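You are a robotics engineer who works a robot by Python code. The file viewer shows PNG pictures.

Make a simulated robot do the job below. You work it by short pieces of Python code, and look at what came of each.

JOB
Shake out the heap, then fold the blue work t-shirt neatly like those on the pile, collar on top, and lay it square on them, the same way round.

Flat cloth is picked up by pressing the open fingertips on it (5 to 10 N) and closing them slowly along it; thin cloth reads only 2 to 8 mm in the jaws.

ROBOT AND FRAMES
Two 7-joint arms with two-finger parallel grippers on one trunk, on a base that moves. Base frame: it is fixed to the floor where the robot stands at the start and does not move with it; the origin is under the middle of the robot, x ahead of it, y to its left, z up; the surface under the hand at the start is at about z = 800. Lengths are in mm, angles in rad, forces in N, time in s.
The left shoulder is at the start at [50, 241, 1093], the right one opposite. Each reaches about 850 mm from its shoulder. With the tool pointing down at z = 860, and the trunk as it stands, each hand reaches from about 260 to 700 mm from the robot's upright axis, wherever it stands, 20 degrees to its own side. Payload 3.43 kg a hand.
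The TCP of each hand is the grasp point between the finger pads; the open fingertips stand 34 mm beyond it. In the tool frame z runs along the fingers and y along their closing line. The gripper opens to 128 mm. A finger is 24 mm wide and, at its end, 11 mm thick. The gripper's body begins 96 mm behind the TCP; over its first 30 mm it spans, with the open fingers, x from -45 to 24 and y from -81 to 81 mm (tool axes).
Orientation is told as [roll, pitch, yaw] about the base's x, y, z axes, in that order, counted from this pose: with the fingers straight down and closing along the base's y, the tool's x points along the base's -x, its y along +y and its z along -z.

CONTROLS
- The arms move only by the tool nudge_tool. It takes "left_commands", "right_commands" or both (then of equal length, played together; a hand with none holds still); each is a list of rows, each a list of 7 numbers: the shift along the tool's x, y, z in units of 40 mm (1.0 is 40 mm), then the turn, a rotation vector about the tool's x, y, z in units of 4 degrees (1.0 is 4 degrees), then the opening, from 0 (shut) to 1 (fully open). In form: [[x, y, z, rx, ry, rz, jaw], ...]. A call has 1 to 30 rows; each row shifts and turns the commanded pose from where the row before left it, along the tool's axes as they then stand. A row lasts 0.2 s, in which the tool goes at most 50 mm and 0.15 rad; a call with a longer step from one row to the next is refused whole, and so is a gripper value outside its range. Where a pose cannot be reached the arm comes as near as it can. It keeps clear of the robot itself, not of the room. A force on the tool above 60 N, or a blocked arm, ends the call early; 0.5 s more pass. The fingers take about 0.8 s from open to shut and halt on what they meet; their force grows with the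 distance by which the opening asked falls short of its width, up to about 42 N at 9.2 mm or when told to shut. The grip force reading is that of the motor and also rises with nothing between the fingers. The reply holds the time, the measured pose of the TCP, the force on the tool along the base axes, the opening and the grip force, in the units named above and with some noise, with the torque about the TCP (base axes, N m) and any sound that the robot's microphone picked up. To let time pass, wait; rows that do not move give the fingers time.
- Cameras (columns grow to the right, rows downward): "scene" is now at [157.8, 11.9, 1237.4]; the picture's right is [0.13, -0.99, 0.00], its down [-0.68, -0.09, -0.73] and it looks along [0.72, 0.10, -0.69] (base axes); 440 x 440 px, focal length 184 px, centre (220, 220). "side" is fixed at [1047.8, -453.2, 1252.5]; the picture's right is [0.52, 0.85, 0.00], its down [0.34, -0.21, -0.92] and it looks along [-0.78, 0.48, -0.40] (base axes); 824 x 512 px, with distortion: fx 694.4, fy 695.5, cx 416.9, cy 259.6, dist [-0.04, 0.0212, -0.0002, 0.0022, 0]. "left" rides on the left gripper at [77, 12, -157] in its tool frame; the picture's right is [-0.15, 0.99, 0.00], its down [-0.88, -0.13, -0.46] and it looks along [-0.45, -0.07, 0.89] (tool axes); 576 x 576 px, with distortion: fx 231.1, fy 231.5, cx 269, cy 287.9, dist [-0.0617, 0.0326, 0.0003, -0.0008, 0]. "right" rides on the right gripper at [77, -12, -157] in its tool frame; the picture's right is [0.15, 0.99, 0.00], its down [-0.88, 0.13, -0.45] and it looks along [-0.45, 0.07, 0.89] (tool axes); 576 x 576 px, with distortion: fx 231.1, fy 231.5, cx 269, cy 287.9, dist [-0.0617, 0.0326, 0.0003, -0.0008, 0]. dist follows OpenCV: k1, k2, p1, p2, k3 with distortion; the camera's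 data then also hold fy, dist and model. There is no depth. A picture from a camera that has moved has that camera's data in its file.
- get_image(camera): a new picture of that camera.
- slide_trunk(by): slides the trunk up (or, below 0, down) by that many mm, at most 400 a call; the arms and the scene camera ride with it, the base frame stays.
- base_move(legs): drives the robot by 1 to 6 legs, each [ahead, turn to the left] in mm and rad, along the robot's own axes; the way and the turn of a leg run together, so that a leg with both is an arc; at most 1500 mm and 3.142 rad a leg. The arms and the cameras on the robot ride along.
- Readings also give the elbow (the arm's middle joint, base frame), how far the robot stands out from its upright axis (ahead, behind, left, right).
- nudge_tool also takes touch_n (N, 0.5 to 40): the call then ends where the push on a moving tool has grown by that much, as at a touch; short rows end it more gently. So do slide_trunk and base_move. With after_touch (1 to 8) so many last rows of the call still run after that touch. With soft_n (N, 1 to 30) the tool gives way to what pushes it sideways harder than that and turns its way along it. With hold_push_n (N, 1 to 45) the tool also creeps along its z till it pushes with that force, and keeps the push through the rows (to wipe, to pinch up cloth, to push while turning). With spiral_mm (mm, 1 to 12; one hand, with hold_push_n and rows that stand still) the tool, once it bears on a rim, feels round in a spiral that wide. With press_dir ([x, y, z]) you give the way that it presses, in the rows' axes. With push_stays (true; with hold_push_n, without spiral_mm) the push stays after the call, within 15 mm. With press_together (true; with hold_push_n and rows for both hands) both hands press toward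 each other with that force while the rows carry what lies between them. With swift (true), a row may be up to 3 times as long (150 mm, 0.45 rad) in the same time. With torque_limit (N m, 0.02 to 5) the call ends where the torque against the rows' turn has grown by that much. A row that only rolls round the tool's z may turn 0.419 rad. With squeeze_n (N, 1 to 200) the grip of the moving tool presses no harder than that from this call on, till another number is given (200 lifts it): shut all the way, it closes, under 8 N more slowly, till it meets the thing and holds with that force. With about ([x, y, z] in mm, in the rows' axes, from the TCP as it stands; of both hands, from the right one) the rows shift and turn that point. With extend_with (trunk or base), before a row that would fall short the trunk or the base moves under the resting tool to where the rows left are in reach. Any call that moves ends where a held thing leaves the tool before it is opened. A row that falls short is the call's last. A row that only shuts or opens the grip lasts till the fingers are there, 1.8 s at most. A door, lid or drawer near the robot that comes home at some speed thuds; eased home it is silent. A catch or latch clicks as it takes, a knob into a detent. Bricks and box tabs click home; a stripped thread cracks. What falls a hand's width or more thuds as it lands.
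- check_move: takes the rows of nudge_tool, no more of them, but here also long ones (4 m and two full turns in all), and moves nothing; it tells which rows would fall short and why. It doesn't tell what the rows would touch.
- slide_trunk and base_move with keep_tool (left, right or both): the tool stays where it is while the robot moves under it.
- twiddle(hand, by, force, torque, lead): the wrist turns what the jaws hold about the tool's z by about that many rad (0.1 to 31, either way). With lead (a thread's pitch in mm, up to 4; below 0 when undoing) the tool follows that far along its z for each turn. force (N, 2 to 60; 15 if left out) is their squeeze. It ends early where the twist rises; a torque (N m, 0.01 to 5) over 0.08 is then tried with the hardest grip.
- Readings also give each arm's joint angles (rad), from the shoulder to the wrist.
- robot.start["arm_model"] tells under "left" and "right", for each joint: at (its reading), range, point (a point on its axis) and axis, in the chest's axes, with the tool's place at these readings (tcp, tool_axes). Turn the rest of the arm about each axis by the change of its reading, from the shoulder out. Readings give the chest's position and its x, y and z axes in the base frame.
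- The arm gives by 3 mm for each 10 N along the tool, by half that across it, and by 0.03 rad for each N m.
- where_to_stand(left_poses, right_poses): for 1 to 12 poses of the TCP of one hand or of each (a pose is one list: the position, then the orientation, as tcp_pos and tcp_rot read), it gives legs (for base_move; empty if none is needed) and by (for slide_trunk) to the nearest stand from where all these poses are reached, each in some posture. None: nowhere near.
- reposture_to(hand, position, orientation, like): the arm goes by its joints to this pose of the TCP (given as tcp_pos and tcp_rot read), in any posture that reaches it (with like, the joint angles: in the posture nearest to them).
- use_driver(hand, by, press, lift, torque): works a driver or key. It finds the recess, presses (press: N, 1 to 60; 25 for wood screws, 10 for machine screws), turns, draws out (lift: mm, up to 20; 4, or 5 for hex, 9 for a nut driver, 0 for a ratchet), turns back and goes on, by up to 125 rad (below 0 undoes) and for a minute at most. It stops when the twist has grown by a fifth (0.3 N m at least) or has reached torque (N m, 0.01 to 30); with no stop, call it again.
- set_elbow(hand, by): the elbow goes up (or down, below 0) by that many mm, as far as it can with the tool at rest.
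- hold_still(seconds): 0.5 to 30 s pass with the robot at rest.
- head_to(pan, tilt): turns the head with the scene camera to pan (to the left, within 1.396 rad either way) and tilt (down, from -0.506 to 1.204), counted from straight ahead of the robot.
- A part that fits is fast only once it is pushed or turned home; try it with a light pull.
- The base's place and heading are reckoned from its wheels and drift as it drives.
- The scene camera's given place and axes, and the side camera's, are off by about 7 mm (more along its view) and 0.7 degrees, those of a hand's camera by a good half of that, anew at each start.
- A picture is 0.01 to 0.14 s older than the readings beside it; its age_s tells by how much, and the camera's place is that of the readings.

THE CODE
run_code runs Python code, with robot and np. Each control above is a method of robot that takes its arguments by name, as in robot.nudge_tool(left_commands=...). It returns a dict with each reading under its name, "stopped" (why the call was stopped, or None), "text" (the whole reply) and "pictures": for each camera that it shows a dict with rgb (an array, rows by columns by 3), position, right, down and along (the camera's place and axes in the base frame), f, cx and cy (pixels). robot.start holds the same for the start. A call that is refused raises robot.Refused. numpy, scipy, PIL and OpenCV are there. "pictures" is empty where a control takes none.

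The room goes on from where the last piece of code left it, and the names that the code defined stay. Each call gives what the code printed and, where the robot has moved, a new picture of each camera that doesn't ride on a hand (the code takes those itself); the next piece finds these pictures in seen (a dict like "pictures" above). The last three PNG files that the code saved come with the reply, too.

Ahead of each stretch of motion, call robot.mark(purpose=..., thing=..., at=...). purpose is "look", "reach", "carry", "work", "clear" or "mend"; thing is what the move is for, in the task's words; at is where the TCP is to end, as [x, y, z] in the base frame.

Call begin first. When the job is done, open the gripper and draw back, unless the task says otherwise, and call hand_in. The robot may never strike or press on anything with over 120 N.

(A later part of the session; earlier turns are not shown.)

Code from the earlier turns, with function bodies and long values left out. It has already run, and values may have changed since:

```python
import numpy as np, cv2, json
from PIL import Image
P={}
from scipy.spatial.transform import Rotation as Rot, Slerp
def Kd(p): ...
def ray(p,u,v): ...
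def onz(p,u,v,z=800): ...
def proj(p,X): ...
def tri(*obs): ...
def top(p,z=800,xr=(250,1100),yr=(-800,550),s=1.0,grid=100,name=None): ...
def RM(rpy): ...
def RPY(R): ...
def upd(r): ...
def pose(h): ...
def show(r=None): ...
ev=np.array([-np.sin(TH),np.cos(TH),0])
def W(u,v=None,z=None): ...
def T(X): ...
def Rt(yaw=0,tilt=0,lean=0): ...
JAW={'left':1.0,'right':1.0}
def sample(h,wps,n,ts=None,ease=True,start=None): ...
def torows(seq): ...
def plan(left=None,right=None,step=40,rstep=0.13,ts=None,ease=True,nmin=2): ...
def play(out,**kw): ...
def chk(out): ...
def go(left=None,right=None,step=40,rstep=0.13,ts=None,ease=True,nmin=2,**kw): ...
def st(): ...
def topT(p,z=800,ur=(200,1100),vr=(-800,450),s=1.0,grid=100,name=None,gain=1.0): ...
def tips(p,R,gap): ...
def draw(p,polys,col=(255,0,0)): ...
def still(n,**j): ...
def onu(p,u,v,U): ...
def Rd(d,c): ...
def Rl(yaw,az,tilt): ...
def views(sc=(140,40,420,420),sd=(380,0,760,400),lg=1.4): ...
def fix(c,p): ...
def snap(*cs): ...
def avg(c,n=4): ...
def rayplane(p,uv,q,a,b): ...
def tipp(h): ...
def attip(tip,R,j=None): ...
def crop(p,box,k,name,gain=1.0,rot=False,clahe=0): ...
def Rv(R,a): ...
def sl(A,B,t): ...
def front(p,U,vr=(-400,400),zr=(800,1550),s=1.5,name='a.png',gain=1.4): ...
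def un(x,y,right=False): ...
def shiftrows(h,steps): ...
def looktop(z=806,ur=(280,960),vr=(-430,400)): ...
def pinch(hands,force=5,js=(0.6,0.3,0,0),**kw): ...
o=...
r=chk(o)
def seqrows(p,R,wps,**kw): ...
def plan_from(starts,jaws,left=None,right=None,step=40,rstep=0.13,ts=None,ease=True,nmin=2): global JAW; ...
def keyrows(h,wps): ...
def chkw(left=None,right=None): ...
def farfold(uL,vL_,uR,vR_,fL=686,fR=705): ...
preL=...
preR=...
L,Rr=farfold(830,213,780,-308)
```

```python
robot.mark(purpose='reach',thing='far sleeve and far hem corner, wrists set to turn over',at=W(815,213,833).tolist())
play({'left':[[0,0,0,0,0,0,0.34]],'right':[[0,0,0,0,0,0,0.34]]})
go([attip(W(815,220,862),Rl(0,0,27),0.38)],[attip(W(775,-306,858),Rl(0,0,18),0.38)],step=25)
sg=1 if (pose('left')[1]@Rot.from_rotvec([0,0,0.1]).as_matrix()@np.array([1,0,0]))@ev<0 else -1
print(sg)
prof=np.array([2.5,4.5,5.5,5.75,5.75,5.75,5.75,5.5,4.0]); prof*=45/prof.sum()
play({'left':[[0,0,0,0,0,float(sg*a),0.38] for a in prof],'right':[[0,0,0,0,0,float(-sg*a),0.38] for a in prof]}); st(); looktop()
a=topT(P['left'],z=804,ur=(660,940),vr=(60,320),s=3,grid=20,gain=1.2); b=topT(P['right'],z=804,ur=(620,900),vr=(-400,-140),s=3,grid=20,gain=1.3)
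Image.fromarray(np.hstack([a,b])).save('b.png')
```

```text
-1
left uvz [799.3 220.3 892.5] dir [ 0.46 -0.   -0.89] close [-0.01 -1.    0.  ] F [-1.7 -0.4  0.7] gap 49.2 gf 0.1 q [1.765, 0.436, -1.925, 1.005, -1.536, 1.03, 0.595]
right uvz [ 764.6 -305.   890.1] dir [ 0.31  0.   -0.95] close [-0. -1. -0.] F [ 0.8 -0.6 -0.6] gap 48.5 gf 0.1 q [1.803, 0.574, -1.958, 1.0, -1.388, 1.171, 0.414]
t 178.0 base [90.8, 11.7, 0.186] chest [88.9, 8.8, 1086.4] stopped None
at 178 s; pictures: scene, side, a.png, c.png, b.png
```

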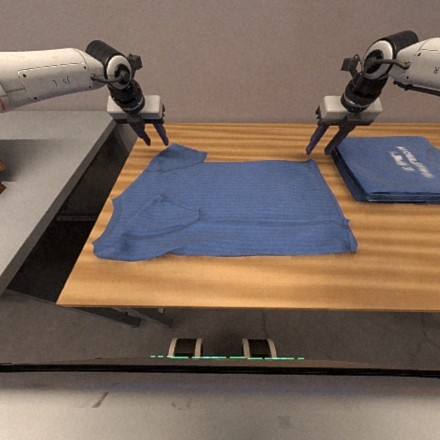

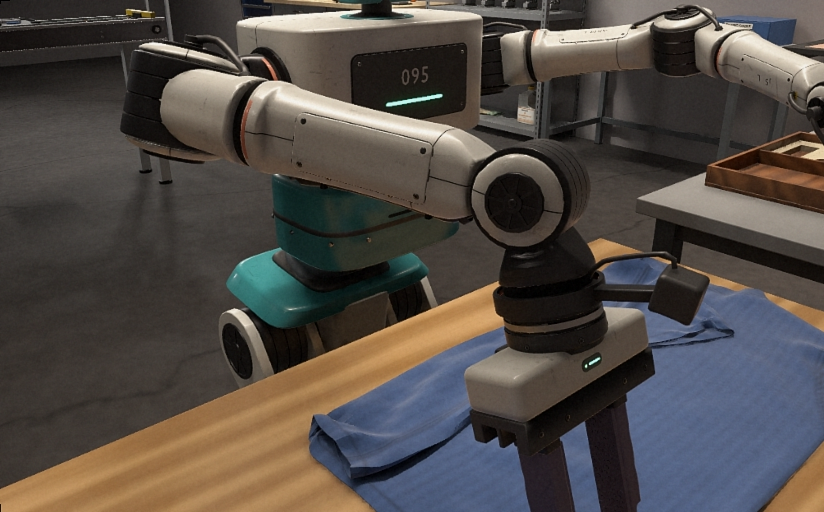

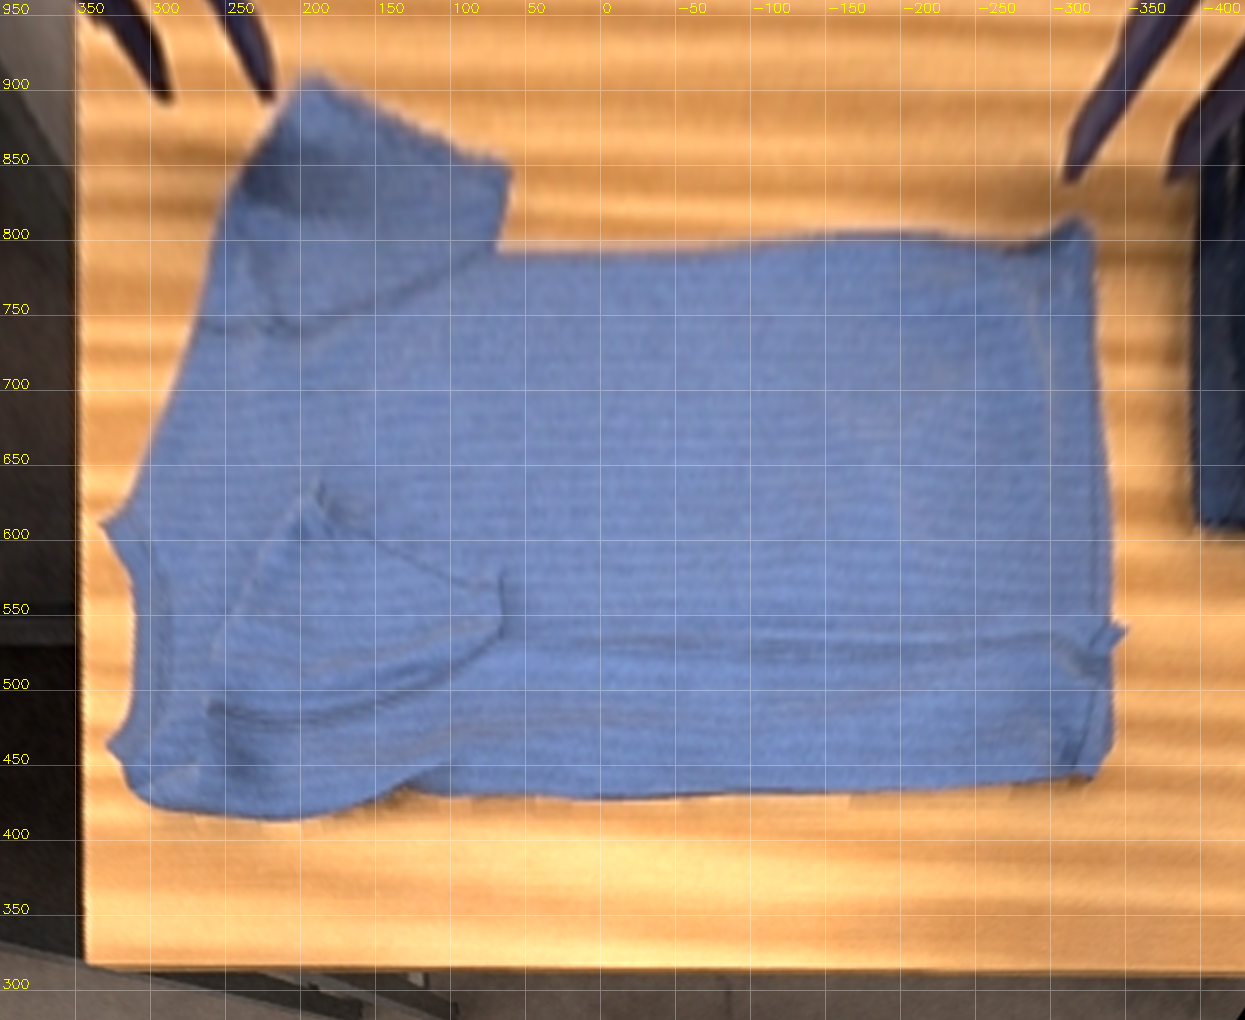

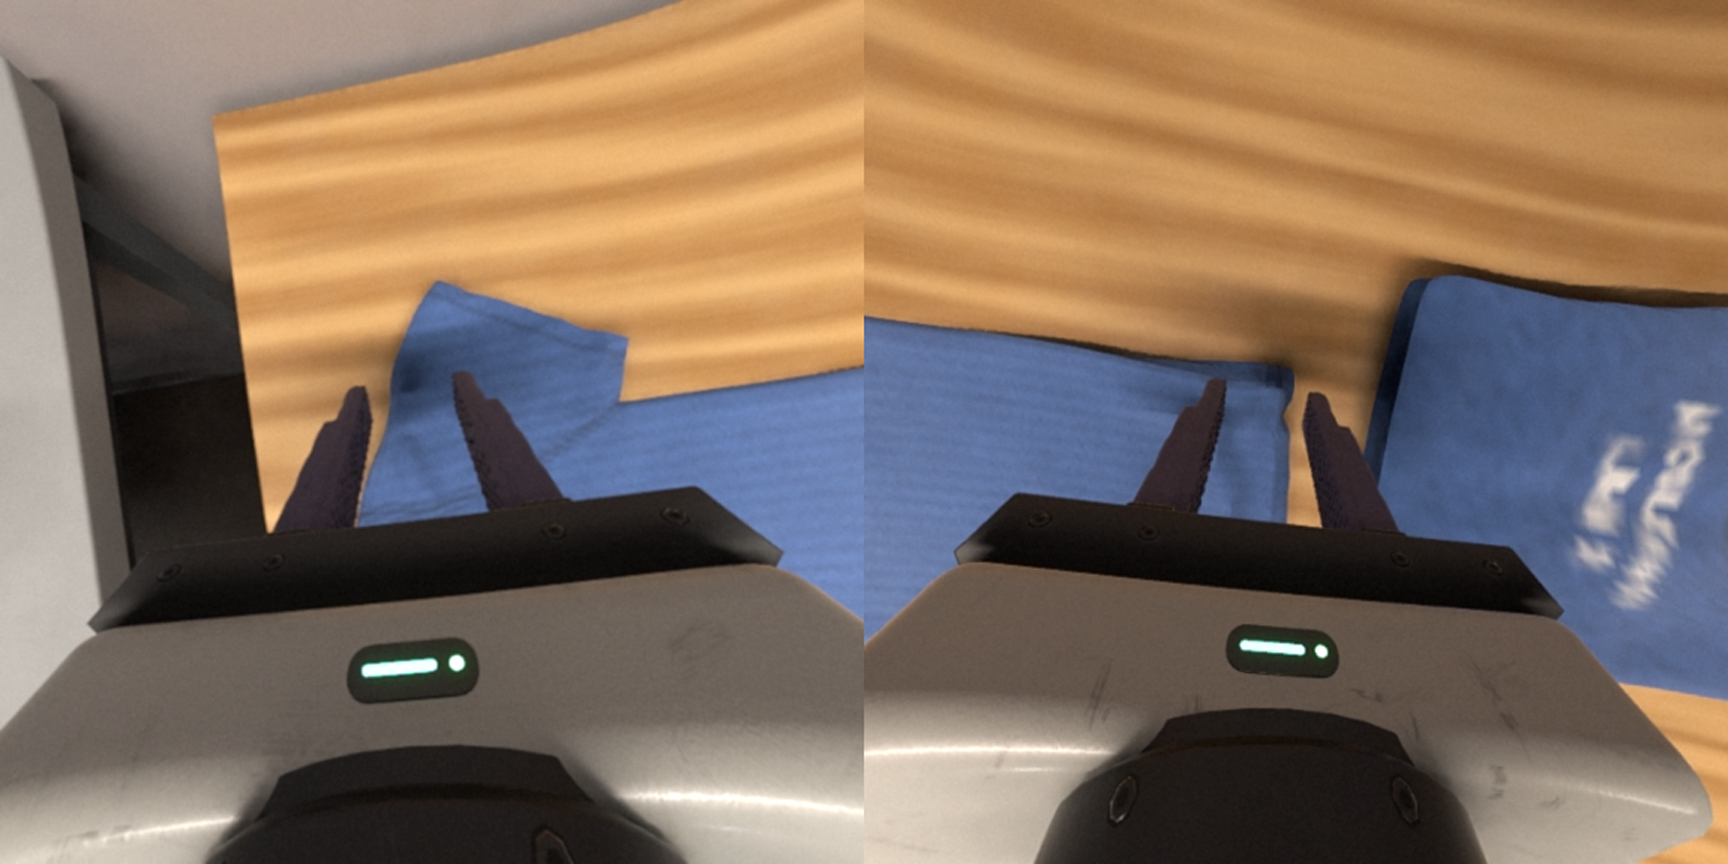

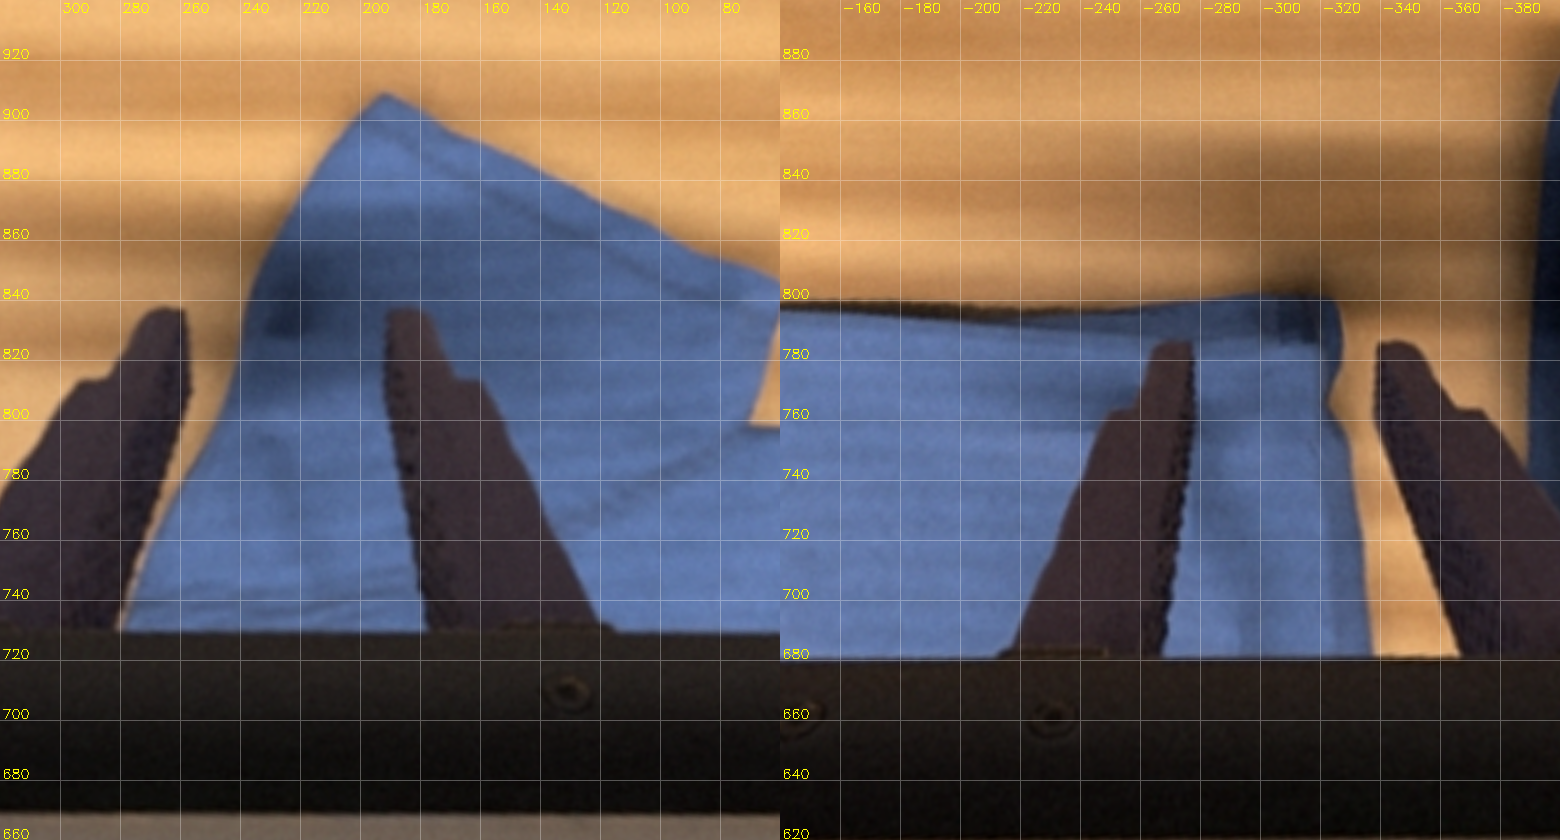

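```python
def pinch2(sh,force=6,n=6,**kw):
    rows={}
    for h,s in sh.items():
        p,R=pose(h); dv=list(map(float,R.T@W(s)/40/n)); j=JAW[h]
        rows[h]=[[0,0,0,0,0,0,j]]*2+[dv+[0,0,0,j*(1-(i+1)/n)] for i in range(n)]+[[0,0,0,0,0,0,0]]*2
    return play(rows,hold_push_n=force,**kw)
go([attip(W(835,222,812),Rl(180,0,27),0.38)],[attip(W(783,-306,811),Rl(-180,0,18),0.38)],step=20); st()
pinch2({'left':(0,-18,0),'right':(0,16,0)}); st()
snap('left','right')
Image.fromarray(cv2.resize(np.clip(np.hstack([P['left']['rgb'][130:360,150:400],P['right']['rgb'][130:360,150:400]])*1.4,0,255).astype(np.uint8),None,fx=3.4,fy=3.4,interpolation=cv2.INTER_CUBIC)).save('c.png')
print(T(tipp('left')),T(tipp('right')))
```

```text
left uvz [818.9 221.  841.5] dir [ 0.46 -0.   -0.89] close [ 0. -1.  0.] F [-2.6 -0.   0.9] gap 49.2 gf 0.1 q [1.644, 0.351, -1.915, 0.82, -1.529, 0.965, 0.518]
right uvz [ 772.2 -306.   843.4] dir [ 0.31  0.   -0.95] close [ 0. -1. -0.] F [ 0.9 -0.3  0.6] gap 48.5 gf 0.1 q [1.728, 0.539, -2.002, 0.941, -1.368, 1.08, 0.386]
t 179.2 base [90.8, 11.7, 0.186] chest [88.9, 8.7, 1085.7] stopped None
left uvz [821.4 203.9 838. ] dir [ 0.46  0.01 -0.89] close [ 0. -1. -0.] F [-3.5  2.4  3.7] gap 3.0 gf 41.9 q [1.632, 0.298, -1.915, 0.777, -1.534, 0.969, 0.531]
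right uvz [ 775.9 -289.3  838.2] dir [ 0.31  0.   -0.95] close [ 0. -1.  0.] F [-0.3 -0.2  7.3] gap 5.3 gf 9.7 q [1.712, 0.503, -2.0, 0.925, -1.377, 1.07, 0.414]
t 181.3 base [90.8, 11.7, 0.186] chest [88.1, 8.9, 1085.8] stopped None
[836.88432649 204.10906019 807.73338728] [ 786.59015548 -289.31183247  805.91531666]
at 182 s; pictures: scene, side, c.png
```

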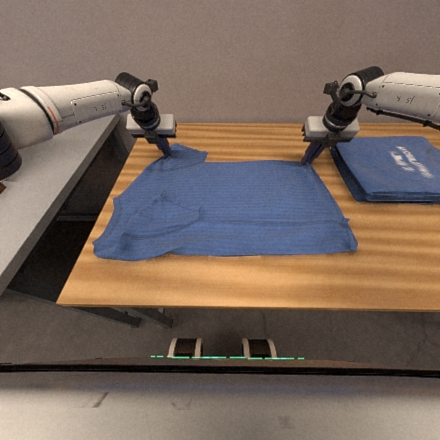

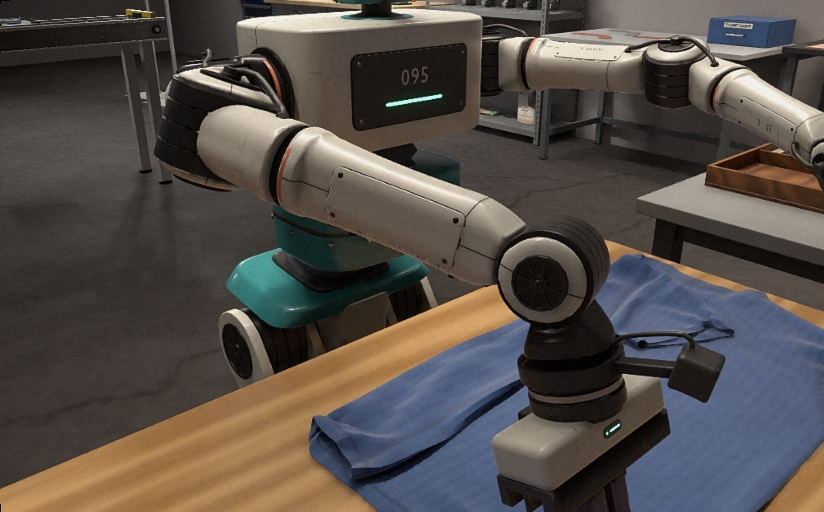

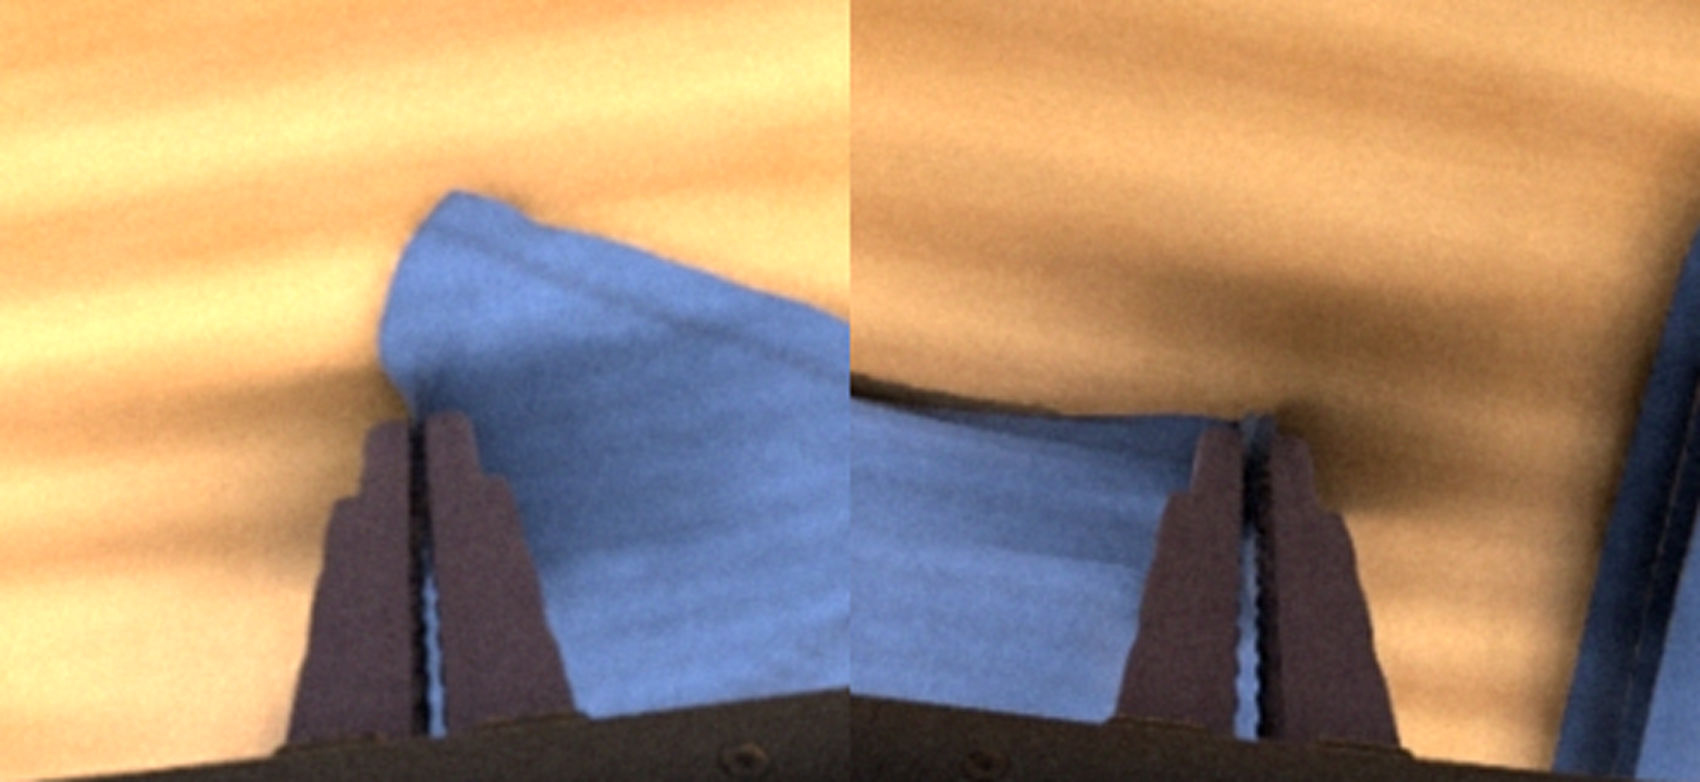

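```python
robot.mark(purpose='work',thing='fold the far side of the t-shirt in',at=W(540,215,858).tolist())
L,Rr=farfold(836,202,785,-289,686,707)
print([T(w[0]+34*w[1][:,2]).round(0) for w in L],[T(w[0]+34*w[1][:,2]).round(0) for w in Rr])
o=plan(L[:3],Rr[:3],ts=[1,2,3],step=30,rstep=0.145); r=chk(o)
if 'every row' in r['text']:
    play(o); st(); looktop()
```

```text
[array([794., 201., 906.]), array([692., 199., 951.]), array([590., 196., 919.]), array([548., 194., 832.])] [array([ 764., -292.,  857.]), array([ 713., -294.,  881.]), array([ 662., -295.,  868.]), array([ 641., -296.,  828.])]
17 rows: every row is in reach
left uvz [580.2 218.2 941.1] dir [ 0.33 -0.64 -0.7 ] close [-0.8   0.21 -0.57] F [-0.5 -0.1 -0.3] gap 2.6 gf 42.0 q [1.538, 1.269, -1.471, 1.895, -1.143, 0.939, -1.511]
right uvz [ 648.8 -314.2  889. ] dir [ 0.38  0.55 -0.75] close [0.78 0.24 0.57] F [ 0.1  1.8 -0.5] gap 5.0 gf 7.4 q [1.538, 1.206, -1.593, 1.553, -1.089, 0.948, -1.826]
t 185.5 base [90.8, 11.7, 0.186] chest [89.0, 8.6, 1086.5] stopped None
at 186 s; pictures: scene, side, a.png, c.png
```

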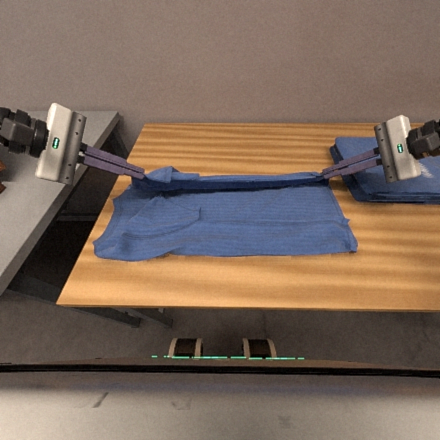

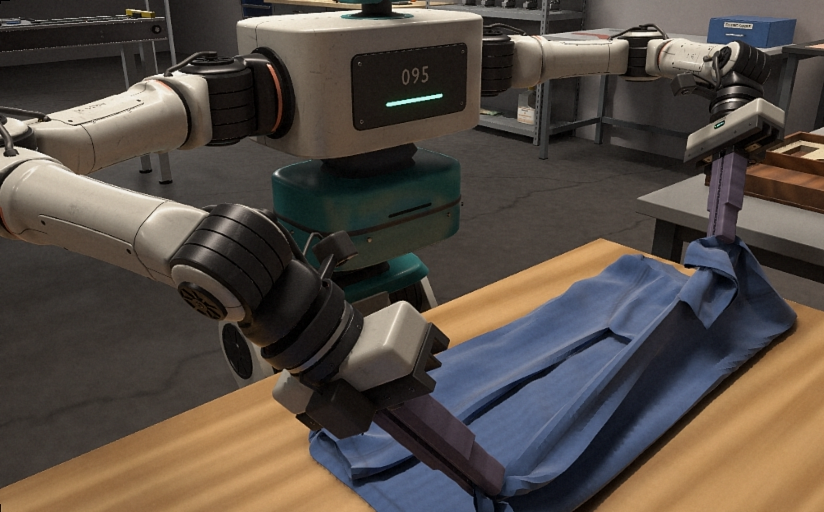

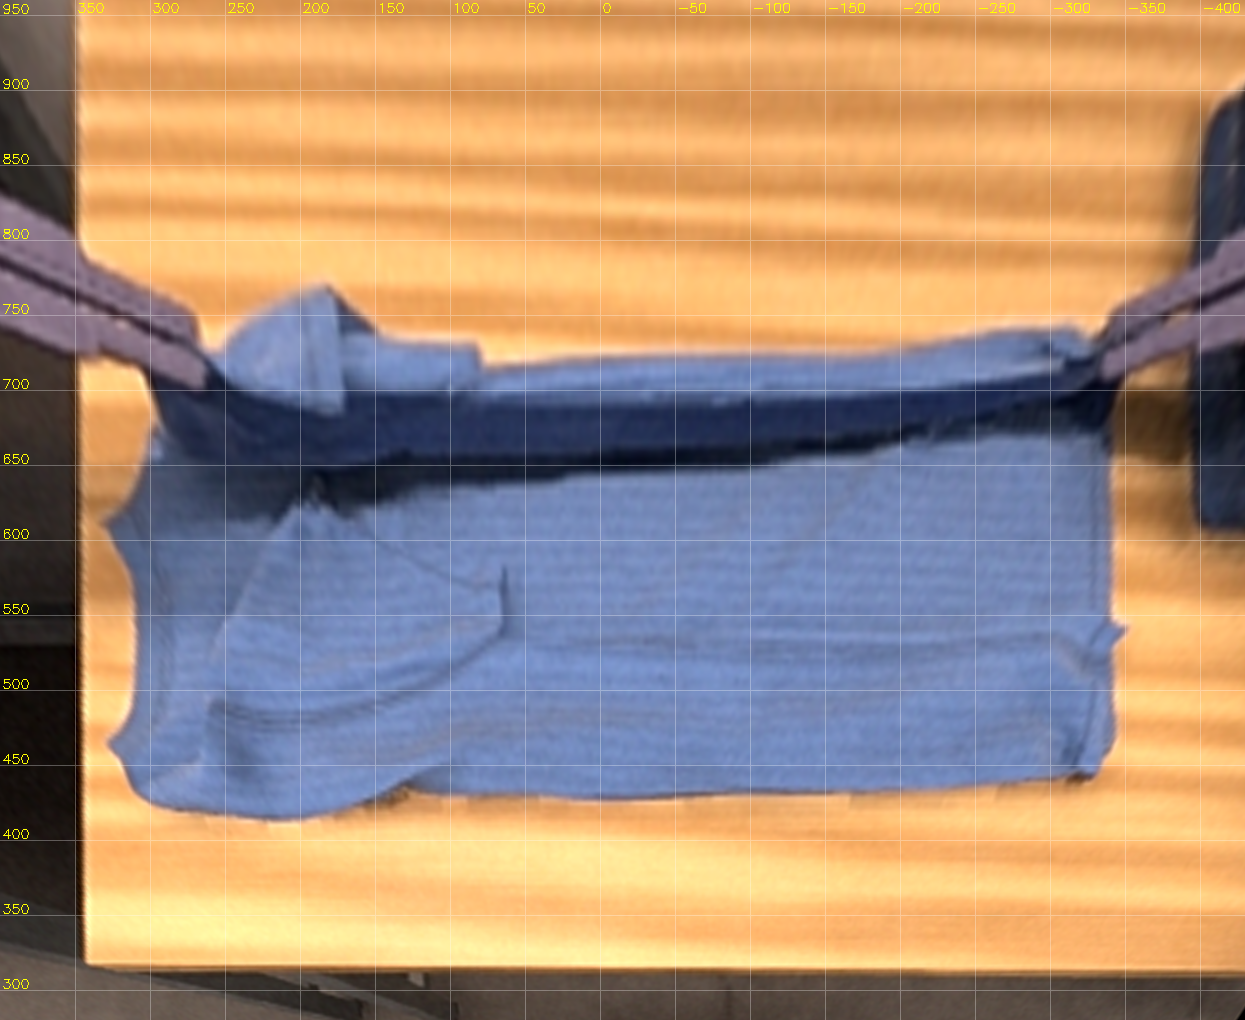

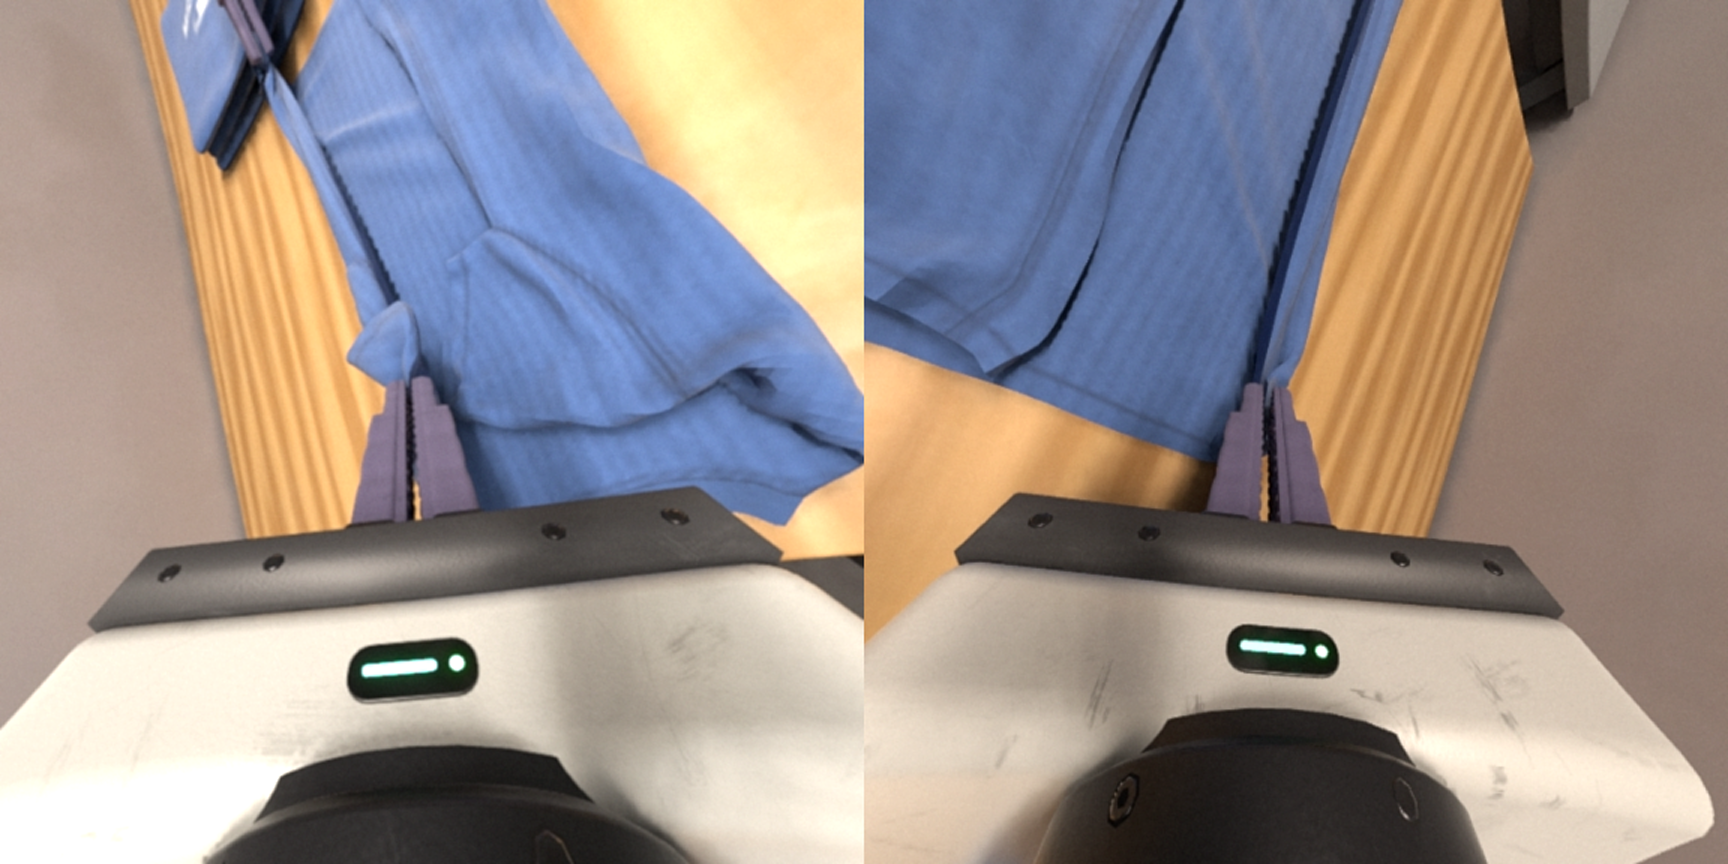

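```python
L4=[attip(W(568,193,885),Rl(46,-62,45),0),attip(W(553,192,836),Rl(25,-62,44),0)]
R4=[attip(W(649,-296,851),Rl(-46,55,42),0),attip(W(642,-297,829),Rl(-28,55,42),0)]
o=plan(L4,R4,ts=[1,2],step=22,rstep=0.12); r=chk(o)
if 'every row' in r['text']:
    play(o); st(); looktop(z=810)
```

```text
9 rows: every row is in reach
left uvz [541.5 212.5 860. ] dir [ 0.33 -0.61 -0.72] close [-0.29  0.66 -0.7 ] F [-1.8 -2.2  0.9] gap 2.6 gf 41.6 q [1.344, 1.344, -1.51, 2.042, -1.304, 0.756, -2.192]
right uvz [ 629.3 -315.5  854.3] dir [ 0.39  0.55 -0.74] close [0.32 0.67 0.67] F [0.7 0.7 1.9] gap 4.6 gf 7.4 q [1.407, 1.265, -1.546, 1.635, -1.126, 0.857, -2.489]
t 188.3 base [90.8, 11.7, 0.186] chest [89.1, 8.6, 1086.5] stopped None
at 188 s; pictures: scene, side, a.png, c.png
```

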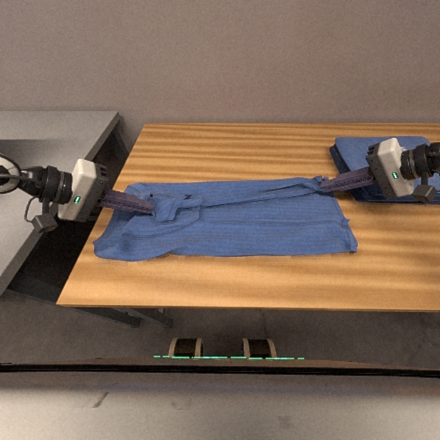

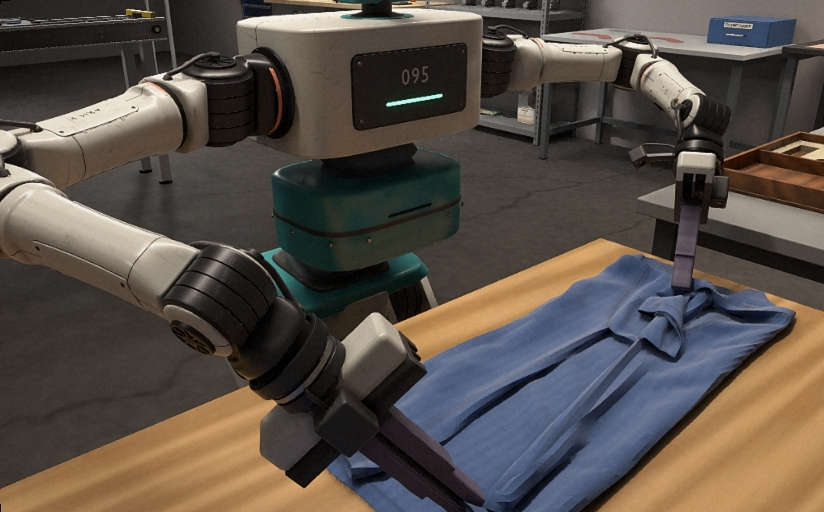

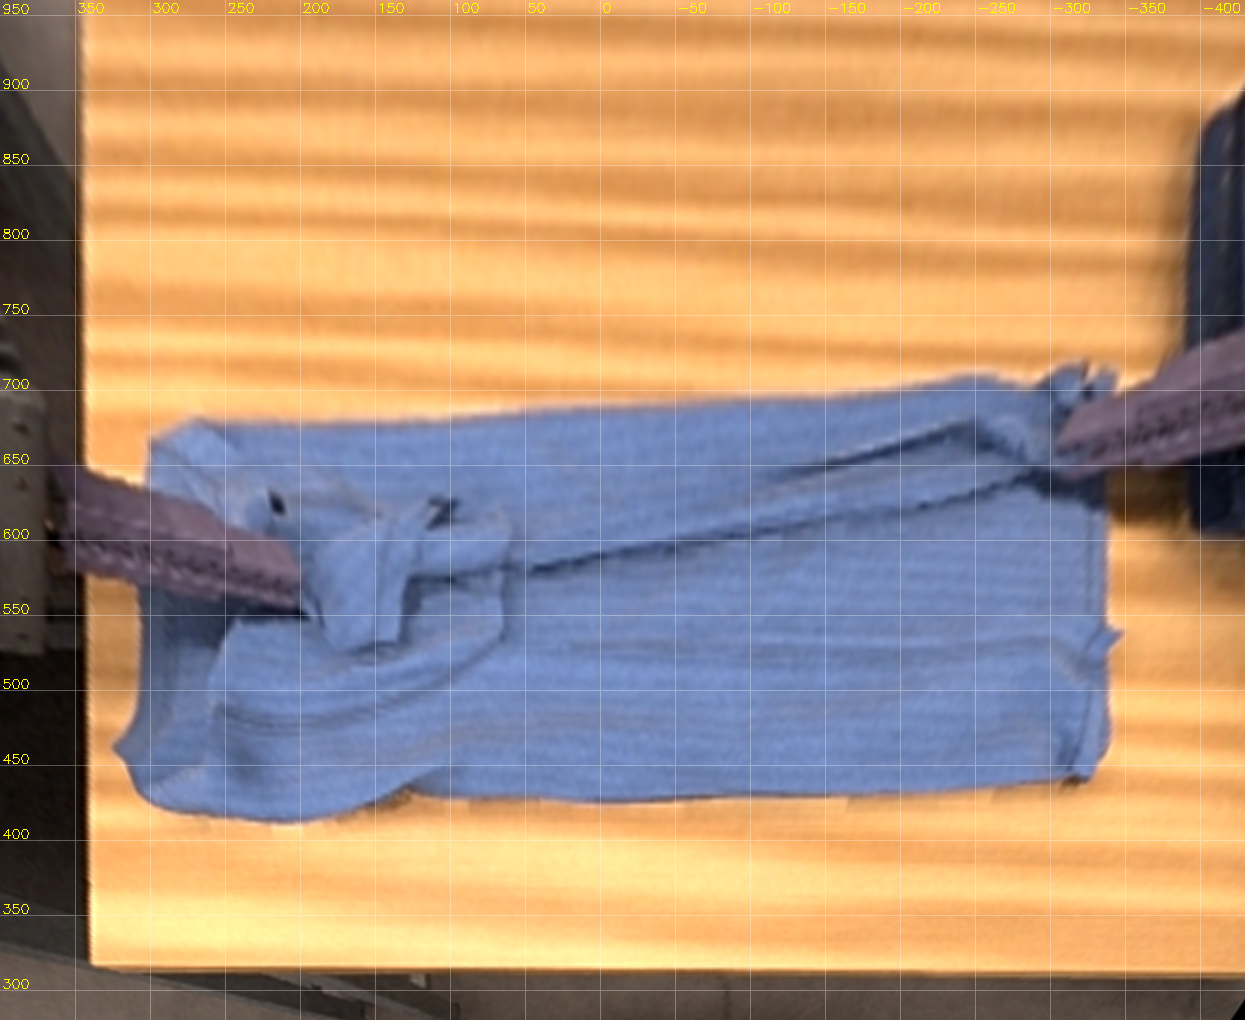

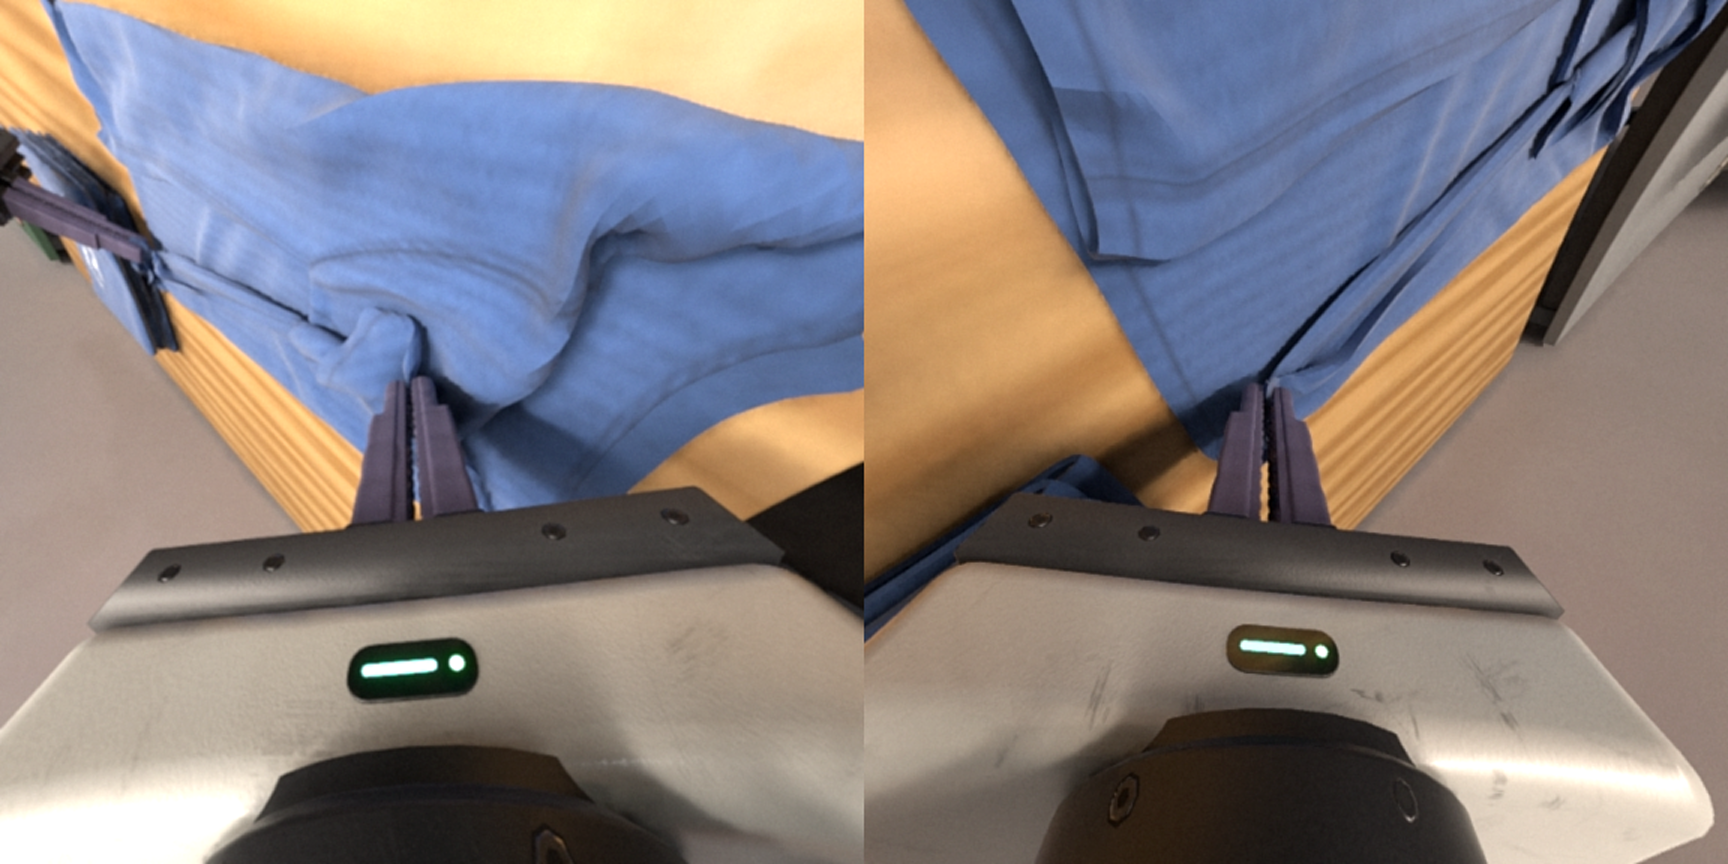

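```python
st()
import inspect
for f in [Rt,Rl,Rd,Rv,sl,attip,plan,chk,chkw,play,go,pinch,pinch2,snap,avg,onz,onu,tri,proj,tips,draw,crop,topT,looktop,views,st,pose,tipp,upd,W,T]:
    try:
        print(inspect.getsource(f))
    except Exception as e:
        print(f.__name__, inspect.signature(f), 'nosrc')
looktop(808,(300,1000),(-850,400))
```

```text
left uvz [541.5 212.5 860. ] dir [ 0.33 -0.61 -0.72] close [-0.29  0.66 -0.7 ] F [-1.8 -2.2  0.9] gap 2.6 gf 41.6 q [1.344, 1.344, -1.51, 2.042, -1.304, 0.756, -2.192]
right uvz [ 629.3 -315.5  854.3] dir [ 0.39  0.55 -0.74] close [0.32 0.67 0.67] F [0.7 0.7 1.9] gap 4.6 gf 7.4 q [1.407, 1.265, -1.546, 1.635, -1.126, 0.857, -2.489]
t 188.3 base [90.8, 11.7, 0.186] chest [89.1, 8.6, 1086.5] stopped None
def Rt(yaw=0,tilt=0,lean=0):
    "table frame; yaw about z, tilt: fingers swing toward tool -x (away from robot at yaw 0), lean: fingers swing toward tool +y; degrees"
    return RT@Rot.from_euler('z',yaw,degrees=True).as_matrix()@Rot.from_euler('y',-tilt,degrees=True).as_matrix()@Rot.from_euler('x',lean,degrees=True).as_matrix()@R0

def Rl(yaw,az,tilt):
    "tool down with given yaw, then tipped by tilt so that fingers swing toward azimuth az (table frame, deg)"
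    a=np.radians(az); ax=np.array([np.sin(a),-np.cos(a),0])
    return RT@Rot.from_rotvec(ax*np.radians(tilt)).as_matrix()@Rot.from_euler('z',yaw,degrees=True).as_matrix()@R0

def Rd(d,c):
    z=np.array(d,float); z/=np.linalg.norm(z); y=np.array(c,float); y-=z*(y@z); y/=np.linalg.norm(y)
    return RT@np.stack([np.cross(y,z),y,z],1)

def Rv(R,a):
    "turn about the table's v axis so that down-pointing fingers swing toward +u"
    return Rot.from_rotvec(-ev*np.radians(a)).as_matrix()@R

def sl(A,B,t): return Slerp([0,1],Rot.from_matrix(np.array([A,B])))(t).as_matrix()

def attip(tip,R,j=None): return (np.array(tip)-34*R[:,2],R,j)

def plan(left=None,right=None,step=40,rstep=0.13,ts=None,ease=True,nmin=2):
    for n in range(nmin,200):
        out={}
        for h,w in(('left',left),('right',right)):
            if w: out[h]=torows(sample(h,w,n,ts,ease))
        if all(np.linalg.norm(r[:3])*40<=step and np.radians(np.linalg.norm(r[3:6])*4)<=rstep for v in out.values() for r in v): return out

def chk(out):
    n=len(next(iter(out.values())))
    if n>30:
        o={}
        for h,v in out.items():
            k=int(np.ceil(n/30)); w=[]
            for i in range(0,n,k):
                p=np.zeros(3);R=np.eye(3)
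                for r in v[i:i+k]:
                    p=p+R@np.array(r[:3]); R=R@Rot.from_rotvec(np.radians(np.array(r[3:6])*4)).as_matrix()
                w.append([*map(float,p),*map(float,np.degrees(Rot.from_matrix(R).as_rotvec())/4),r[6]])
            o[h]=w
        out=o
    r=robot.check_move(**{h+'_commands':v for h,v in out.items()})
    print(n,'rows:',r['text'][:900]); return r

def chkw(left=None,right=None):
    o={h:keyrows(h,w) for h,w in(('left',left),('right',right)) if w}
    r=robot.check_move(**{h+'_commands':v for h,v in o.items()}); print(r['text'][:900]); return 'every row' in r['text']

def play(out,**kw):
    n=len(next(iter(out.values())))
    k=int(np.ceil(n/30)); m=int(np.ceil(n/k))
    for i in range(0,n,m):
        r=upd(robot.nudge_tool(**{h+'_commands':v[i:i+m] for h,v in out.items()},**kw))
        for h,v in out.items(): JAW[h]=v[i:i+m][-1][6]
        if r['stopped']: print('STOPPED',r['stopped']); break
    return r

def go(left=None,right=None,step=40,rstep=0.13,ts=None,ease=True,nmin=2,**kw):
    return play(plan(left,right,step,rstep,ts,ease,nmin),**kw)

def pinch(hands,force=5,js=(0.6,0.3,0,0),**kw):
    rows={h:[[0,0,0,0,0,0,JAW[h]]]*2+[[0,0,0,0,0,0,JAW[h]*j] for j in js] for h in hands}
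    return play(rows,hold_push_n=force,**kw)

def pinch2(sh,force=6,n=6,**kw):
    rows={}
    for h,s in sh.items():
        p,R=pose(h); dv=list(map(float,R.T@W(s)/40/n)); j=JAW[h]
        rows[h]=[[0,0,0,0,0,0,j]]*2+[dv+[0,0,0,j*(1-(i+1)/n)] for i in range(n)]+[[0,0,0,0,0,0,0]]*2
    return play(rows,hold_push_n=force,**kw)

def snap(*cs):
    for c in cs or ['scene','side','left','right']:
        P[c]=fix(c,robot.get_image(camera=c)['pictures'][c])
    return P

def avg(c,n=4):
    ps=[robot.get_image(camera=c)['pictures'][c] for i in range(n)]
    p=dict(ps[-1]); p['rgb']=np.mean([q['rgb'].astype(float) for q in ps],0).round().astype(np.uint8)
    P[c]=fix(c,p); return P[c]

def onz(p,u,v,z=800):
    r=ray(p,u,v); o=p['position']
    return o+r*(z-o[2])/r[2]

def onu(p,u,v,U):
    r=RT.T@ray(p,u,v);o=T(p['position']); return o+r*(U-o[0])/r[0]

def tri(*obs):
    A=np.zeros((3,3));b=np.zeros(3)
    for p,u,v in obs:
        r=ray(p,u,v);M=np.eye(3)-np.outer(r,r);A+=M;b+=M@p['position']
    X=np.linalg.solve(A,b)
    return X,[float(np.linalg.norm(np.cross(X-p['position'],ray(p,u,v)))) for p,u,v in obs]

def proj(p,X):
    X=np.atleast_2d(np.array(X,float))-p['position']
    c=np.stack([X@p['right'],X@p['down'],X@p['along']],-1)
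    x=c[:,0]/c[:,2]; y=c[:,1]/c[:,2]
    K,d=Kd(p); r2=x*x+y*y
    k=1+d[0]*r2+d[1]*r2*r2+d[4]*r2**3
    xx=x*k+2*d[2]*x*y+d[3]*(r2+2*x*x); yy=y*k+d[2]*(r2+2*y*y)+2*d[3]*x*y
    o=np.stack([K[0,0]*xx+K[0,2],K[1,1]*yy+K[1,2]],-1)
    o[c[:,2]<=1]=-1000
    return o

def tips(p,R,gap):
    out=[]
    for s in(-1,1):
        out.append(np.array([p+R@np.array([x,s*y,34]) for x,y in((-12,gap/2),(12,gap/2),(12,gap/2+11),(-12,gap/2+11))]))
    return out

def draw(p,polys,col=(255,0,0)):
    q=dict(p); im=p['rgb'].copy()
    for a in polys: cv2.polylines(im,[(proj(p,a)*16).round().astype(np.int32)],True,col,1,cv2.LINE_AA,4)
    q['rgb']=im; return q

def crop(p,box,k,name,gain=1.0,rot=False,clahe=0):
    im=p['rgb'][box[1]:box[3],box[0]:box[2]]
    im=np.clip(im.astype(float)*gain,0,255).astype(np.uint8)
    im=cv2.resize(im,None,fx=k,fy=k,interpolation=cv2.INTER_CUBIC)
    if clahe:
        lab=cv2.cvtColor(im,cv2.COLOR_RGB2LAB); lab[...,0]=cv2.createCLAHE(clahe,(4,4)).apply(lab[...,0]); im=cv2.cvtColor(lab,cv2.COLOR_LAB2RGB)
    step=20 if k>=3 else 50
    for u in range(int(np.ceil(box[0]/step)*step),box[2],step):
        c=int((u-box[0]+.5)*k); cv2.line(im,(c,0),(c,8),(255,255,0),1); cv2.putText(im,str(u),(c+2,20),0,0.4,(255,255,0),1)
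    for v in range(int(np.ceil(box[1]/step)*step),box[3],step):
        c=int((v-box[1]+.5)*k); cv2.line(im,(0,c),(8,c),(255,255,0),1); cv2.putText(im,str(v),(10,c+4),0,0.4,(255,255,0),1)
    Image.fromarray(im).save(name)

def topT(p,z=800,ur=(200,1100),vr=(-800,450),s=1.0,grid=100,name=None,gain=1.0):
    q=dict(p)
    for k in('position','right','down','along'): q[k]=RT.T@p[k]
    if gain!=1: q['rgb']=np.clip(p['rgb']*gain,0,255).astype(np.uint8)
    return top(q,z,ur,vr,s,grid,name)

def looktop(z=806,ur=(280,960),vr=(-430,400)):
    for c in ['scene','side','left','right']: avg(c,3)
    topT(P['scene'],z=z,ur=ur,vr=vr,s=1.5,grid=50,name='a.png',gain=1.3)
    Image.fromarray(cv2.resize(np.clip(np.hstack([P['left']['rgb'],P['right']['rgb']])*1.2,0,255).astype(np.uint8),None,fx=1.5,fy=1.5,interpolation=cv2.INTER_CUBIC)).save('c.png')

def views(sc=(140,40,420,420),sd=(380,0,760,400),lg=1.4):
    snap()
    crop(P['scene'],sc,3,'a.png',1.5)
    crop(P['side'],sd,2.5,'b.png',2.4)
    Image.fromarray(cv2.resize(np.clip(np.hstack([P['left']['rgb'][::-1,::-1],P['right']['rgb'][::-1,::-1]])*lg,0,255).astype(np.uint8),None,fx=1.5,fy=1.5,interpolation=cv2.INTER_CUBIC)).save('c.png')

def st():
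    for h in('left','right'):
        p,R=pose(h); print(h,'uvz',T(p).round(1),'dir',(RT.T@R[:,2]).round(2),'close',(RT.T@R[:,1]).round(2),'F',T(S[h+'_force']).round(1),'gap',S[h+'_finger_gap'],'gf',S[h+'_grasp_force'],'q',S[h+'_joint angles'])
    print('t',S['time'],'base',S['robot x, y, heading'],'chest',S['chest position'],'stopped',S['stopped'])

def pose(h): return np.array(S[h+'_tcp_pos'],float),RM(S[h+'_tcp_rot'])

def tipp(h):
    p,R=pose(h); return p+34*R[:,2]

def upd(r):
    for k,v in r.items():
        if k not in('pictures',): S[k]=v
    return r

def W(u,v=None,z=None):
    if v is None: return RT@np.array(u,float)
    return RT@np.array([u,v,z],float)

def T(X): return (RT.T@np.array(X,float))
at 188 s; pictures: a.png, c.png
```

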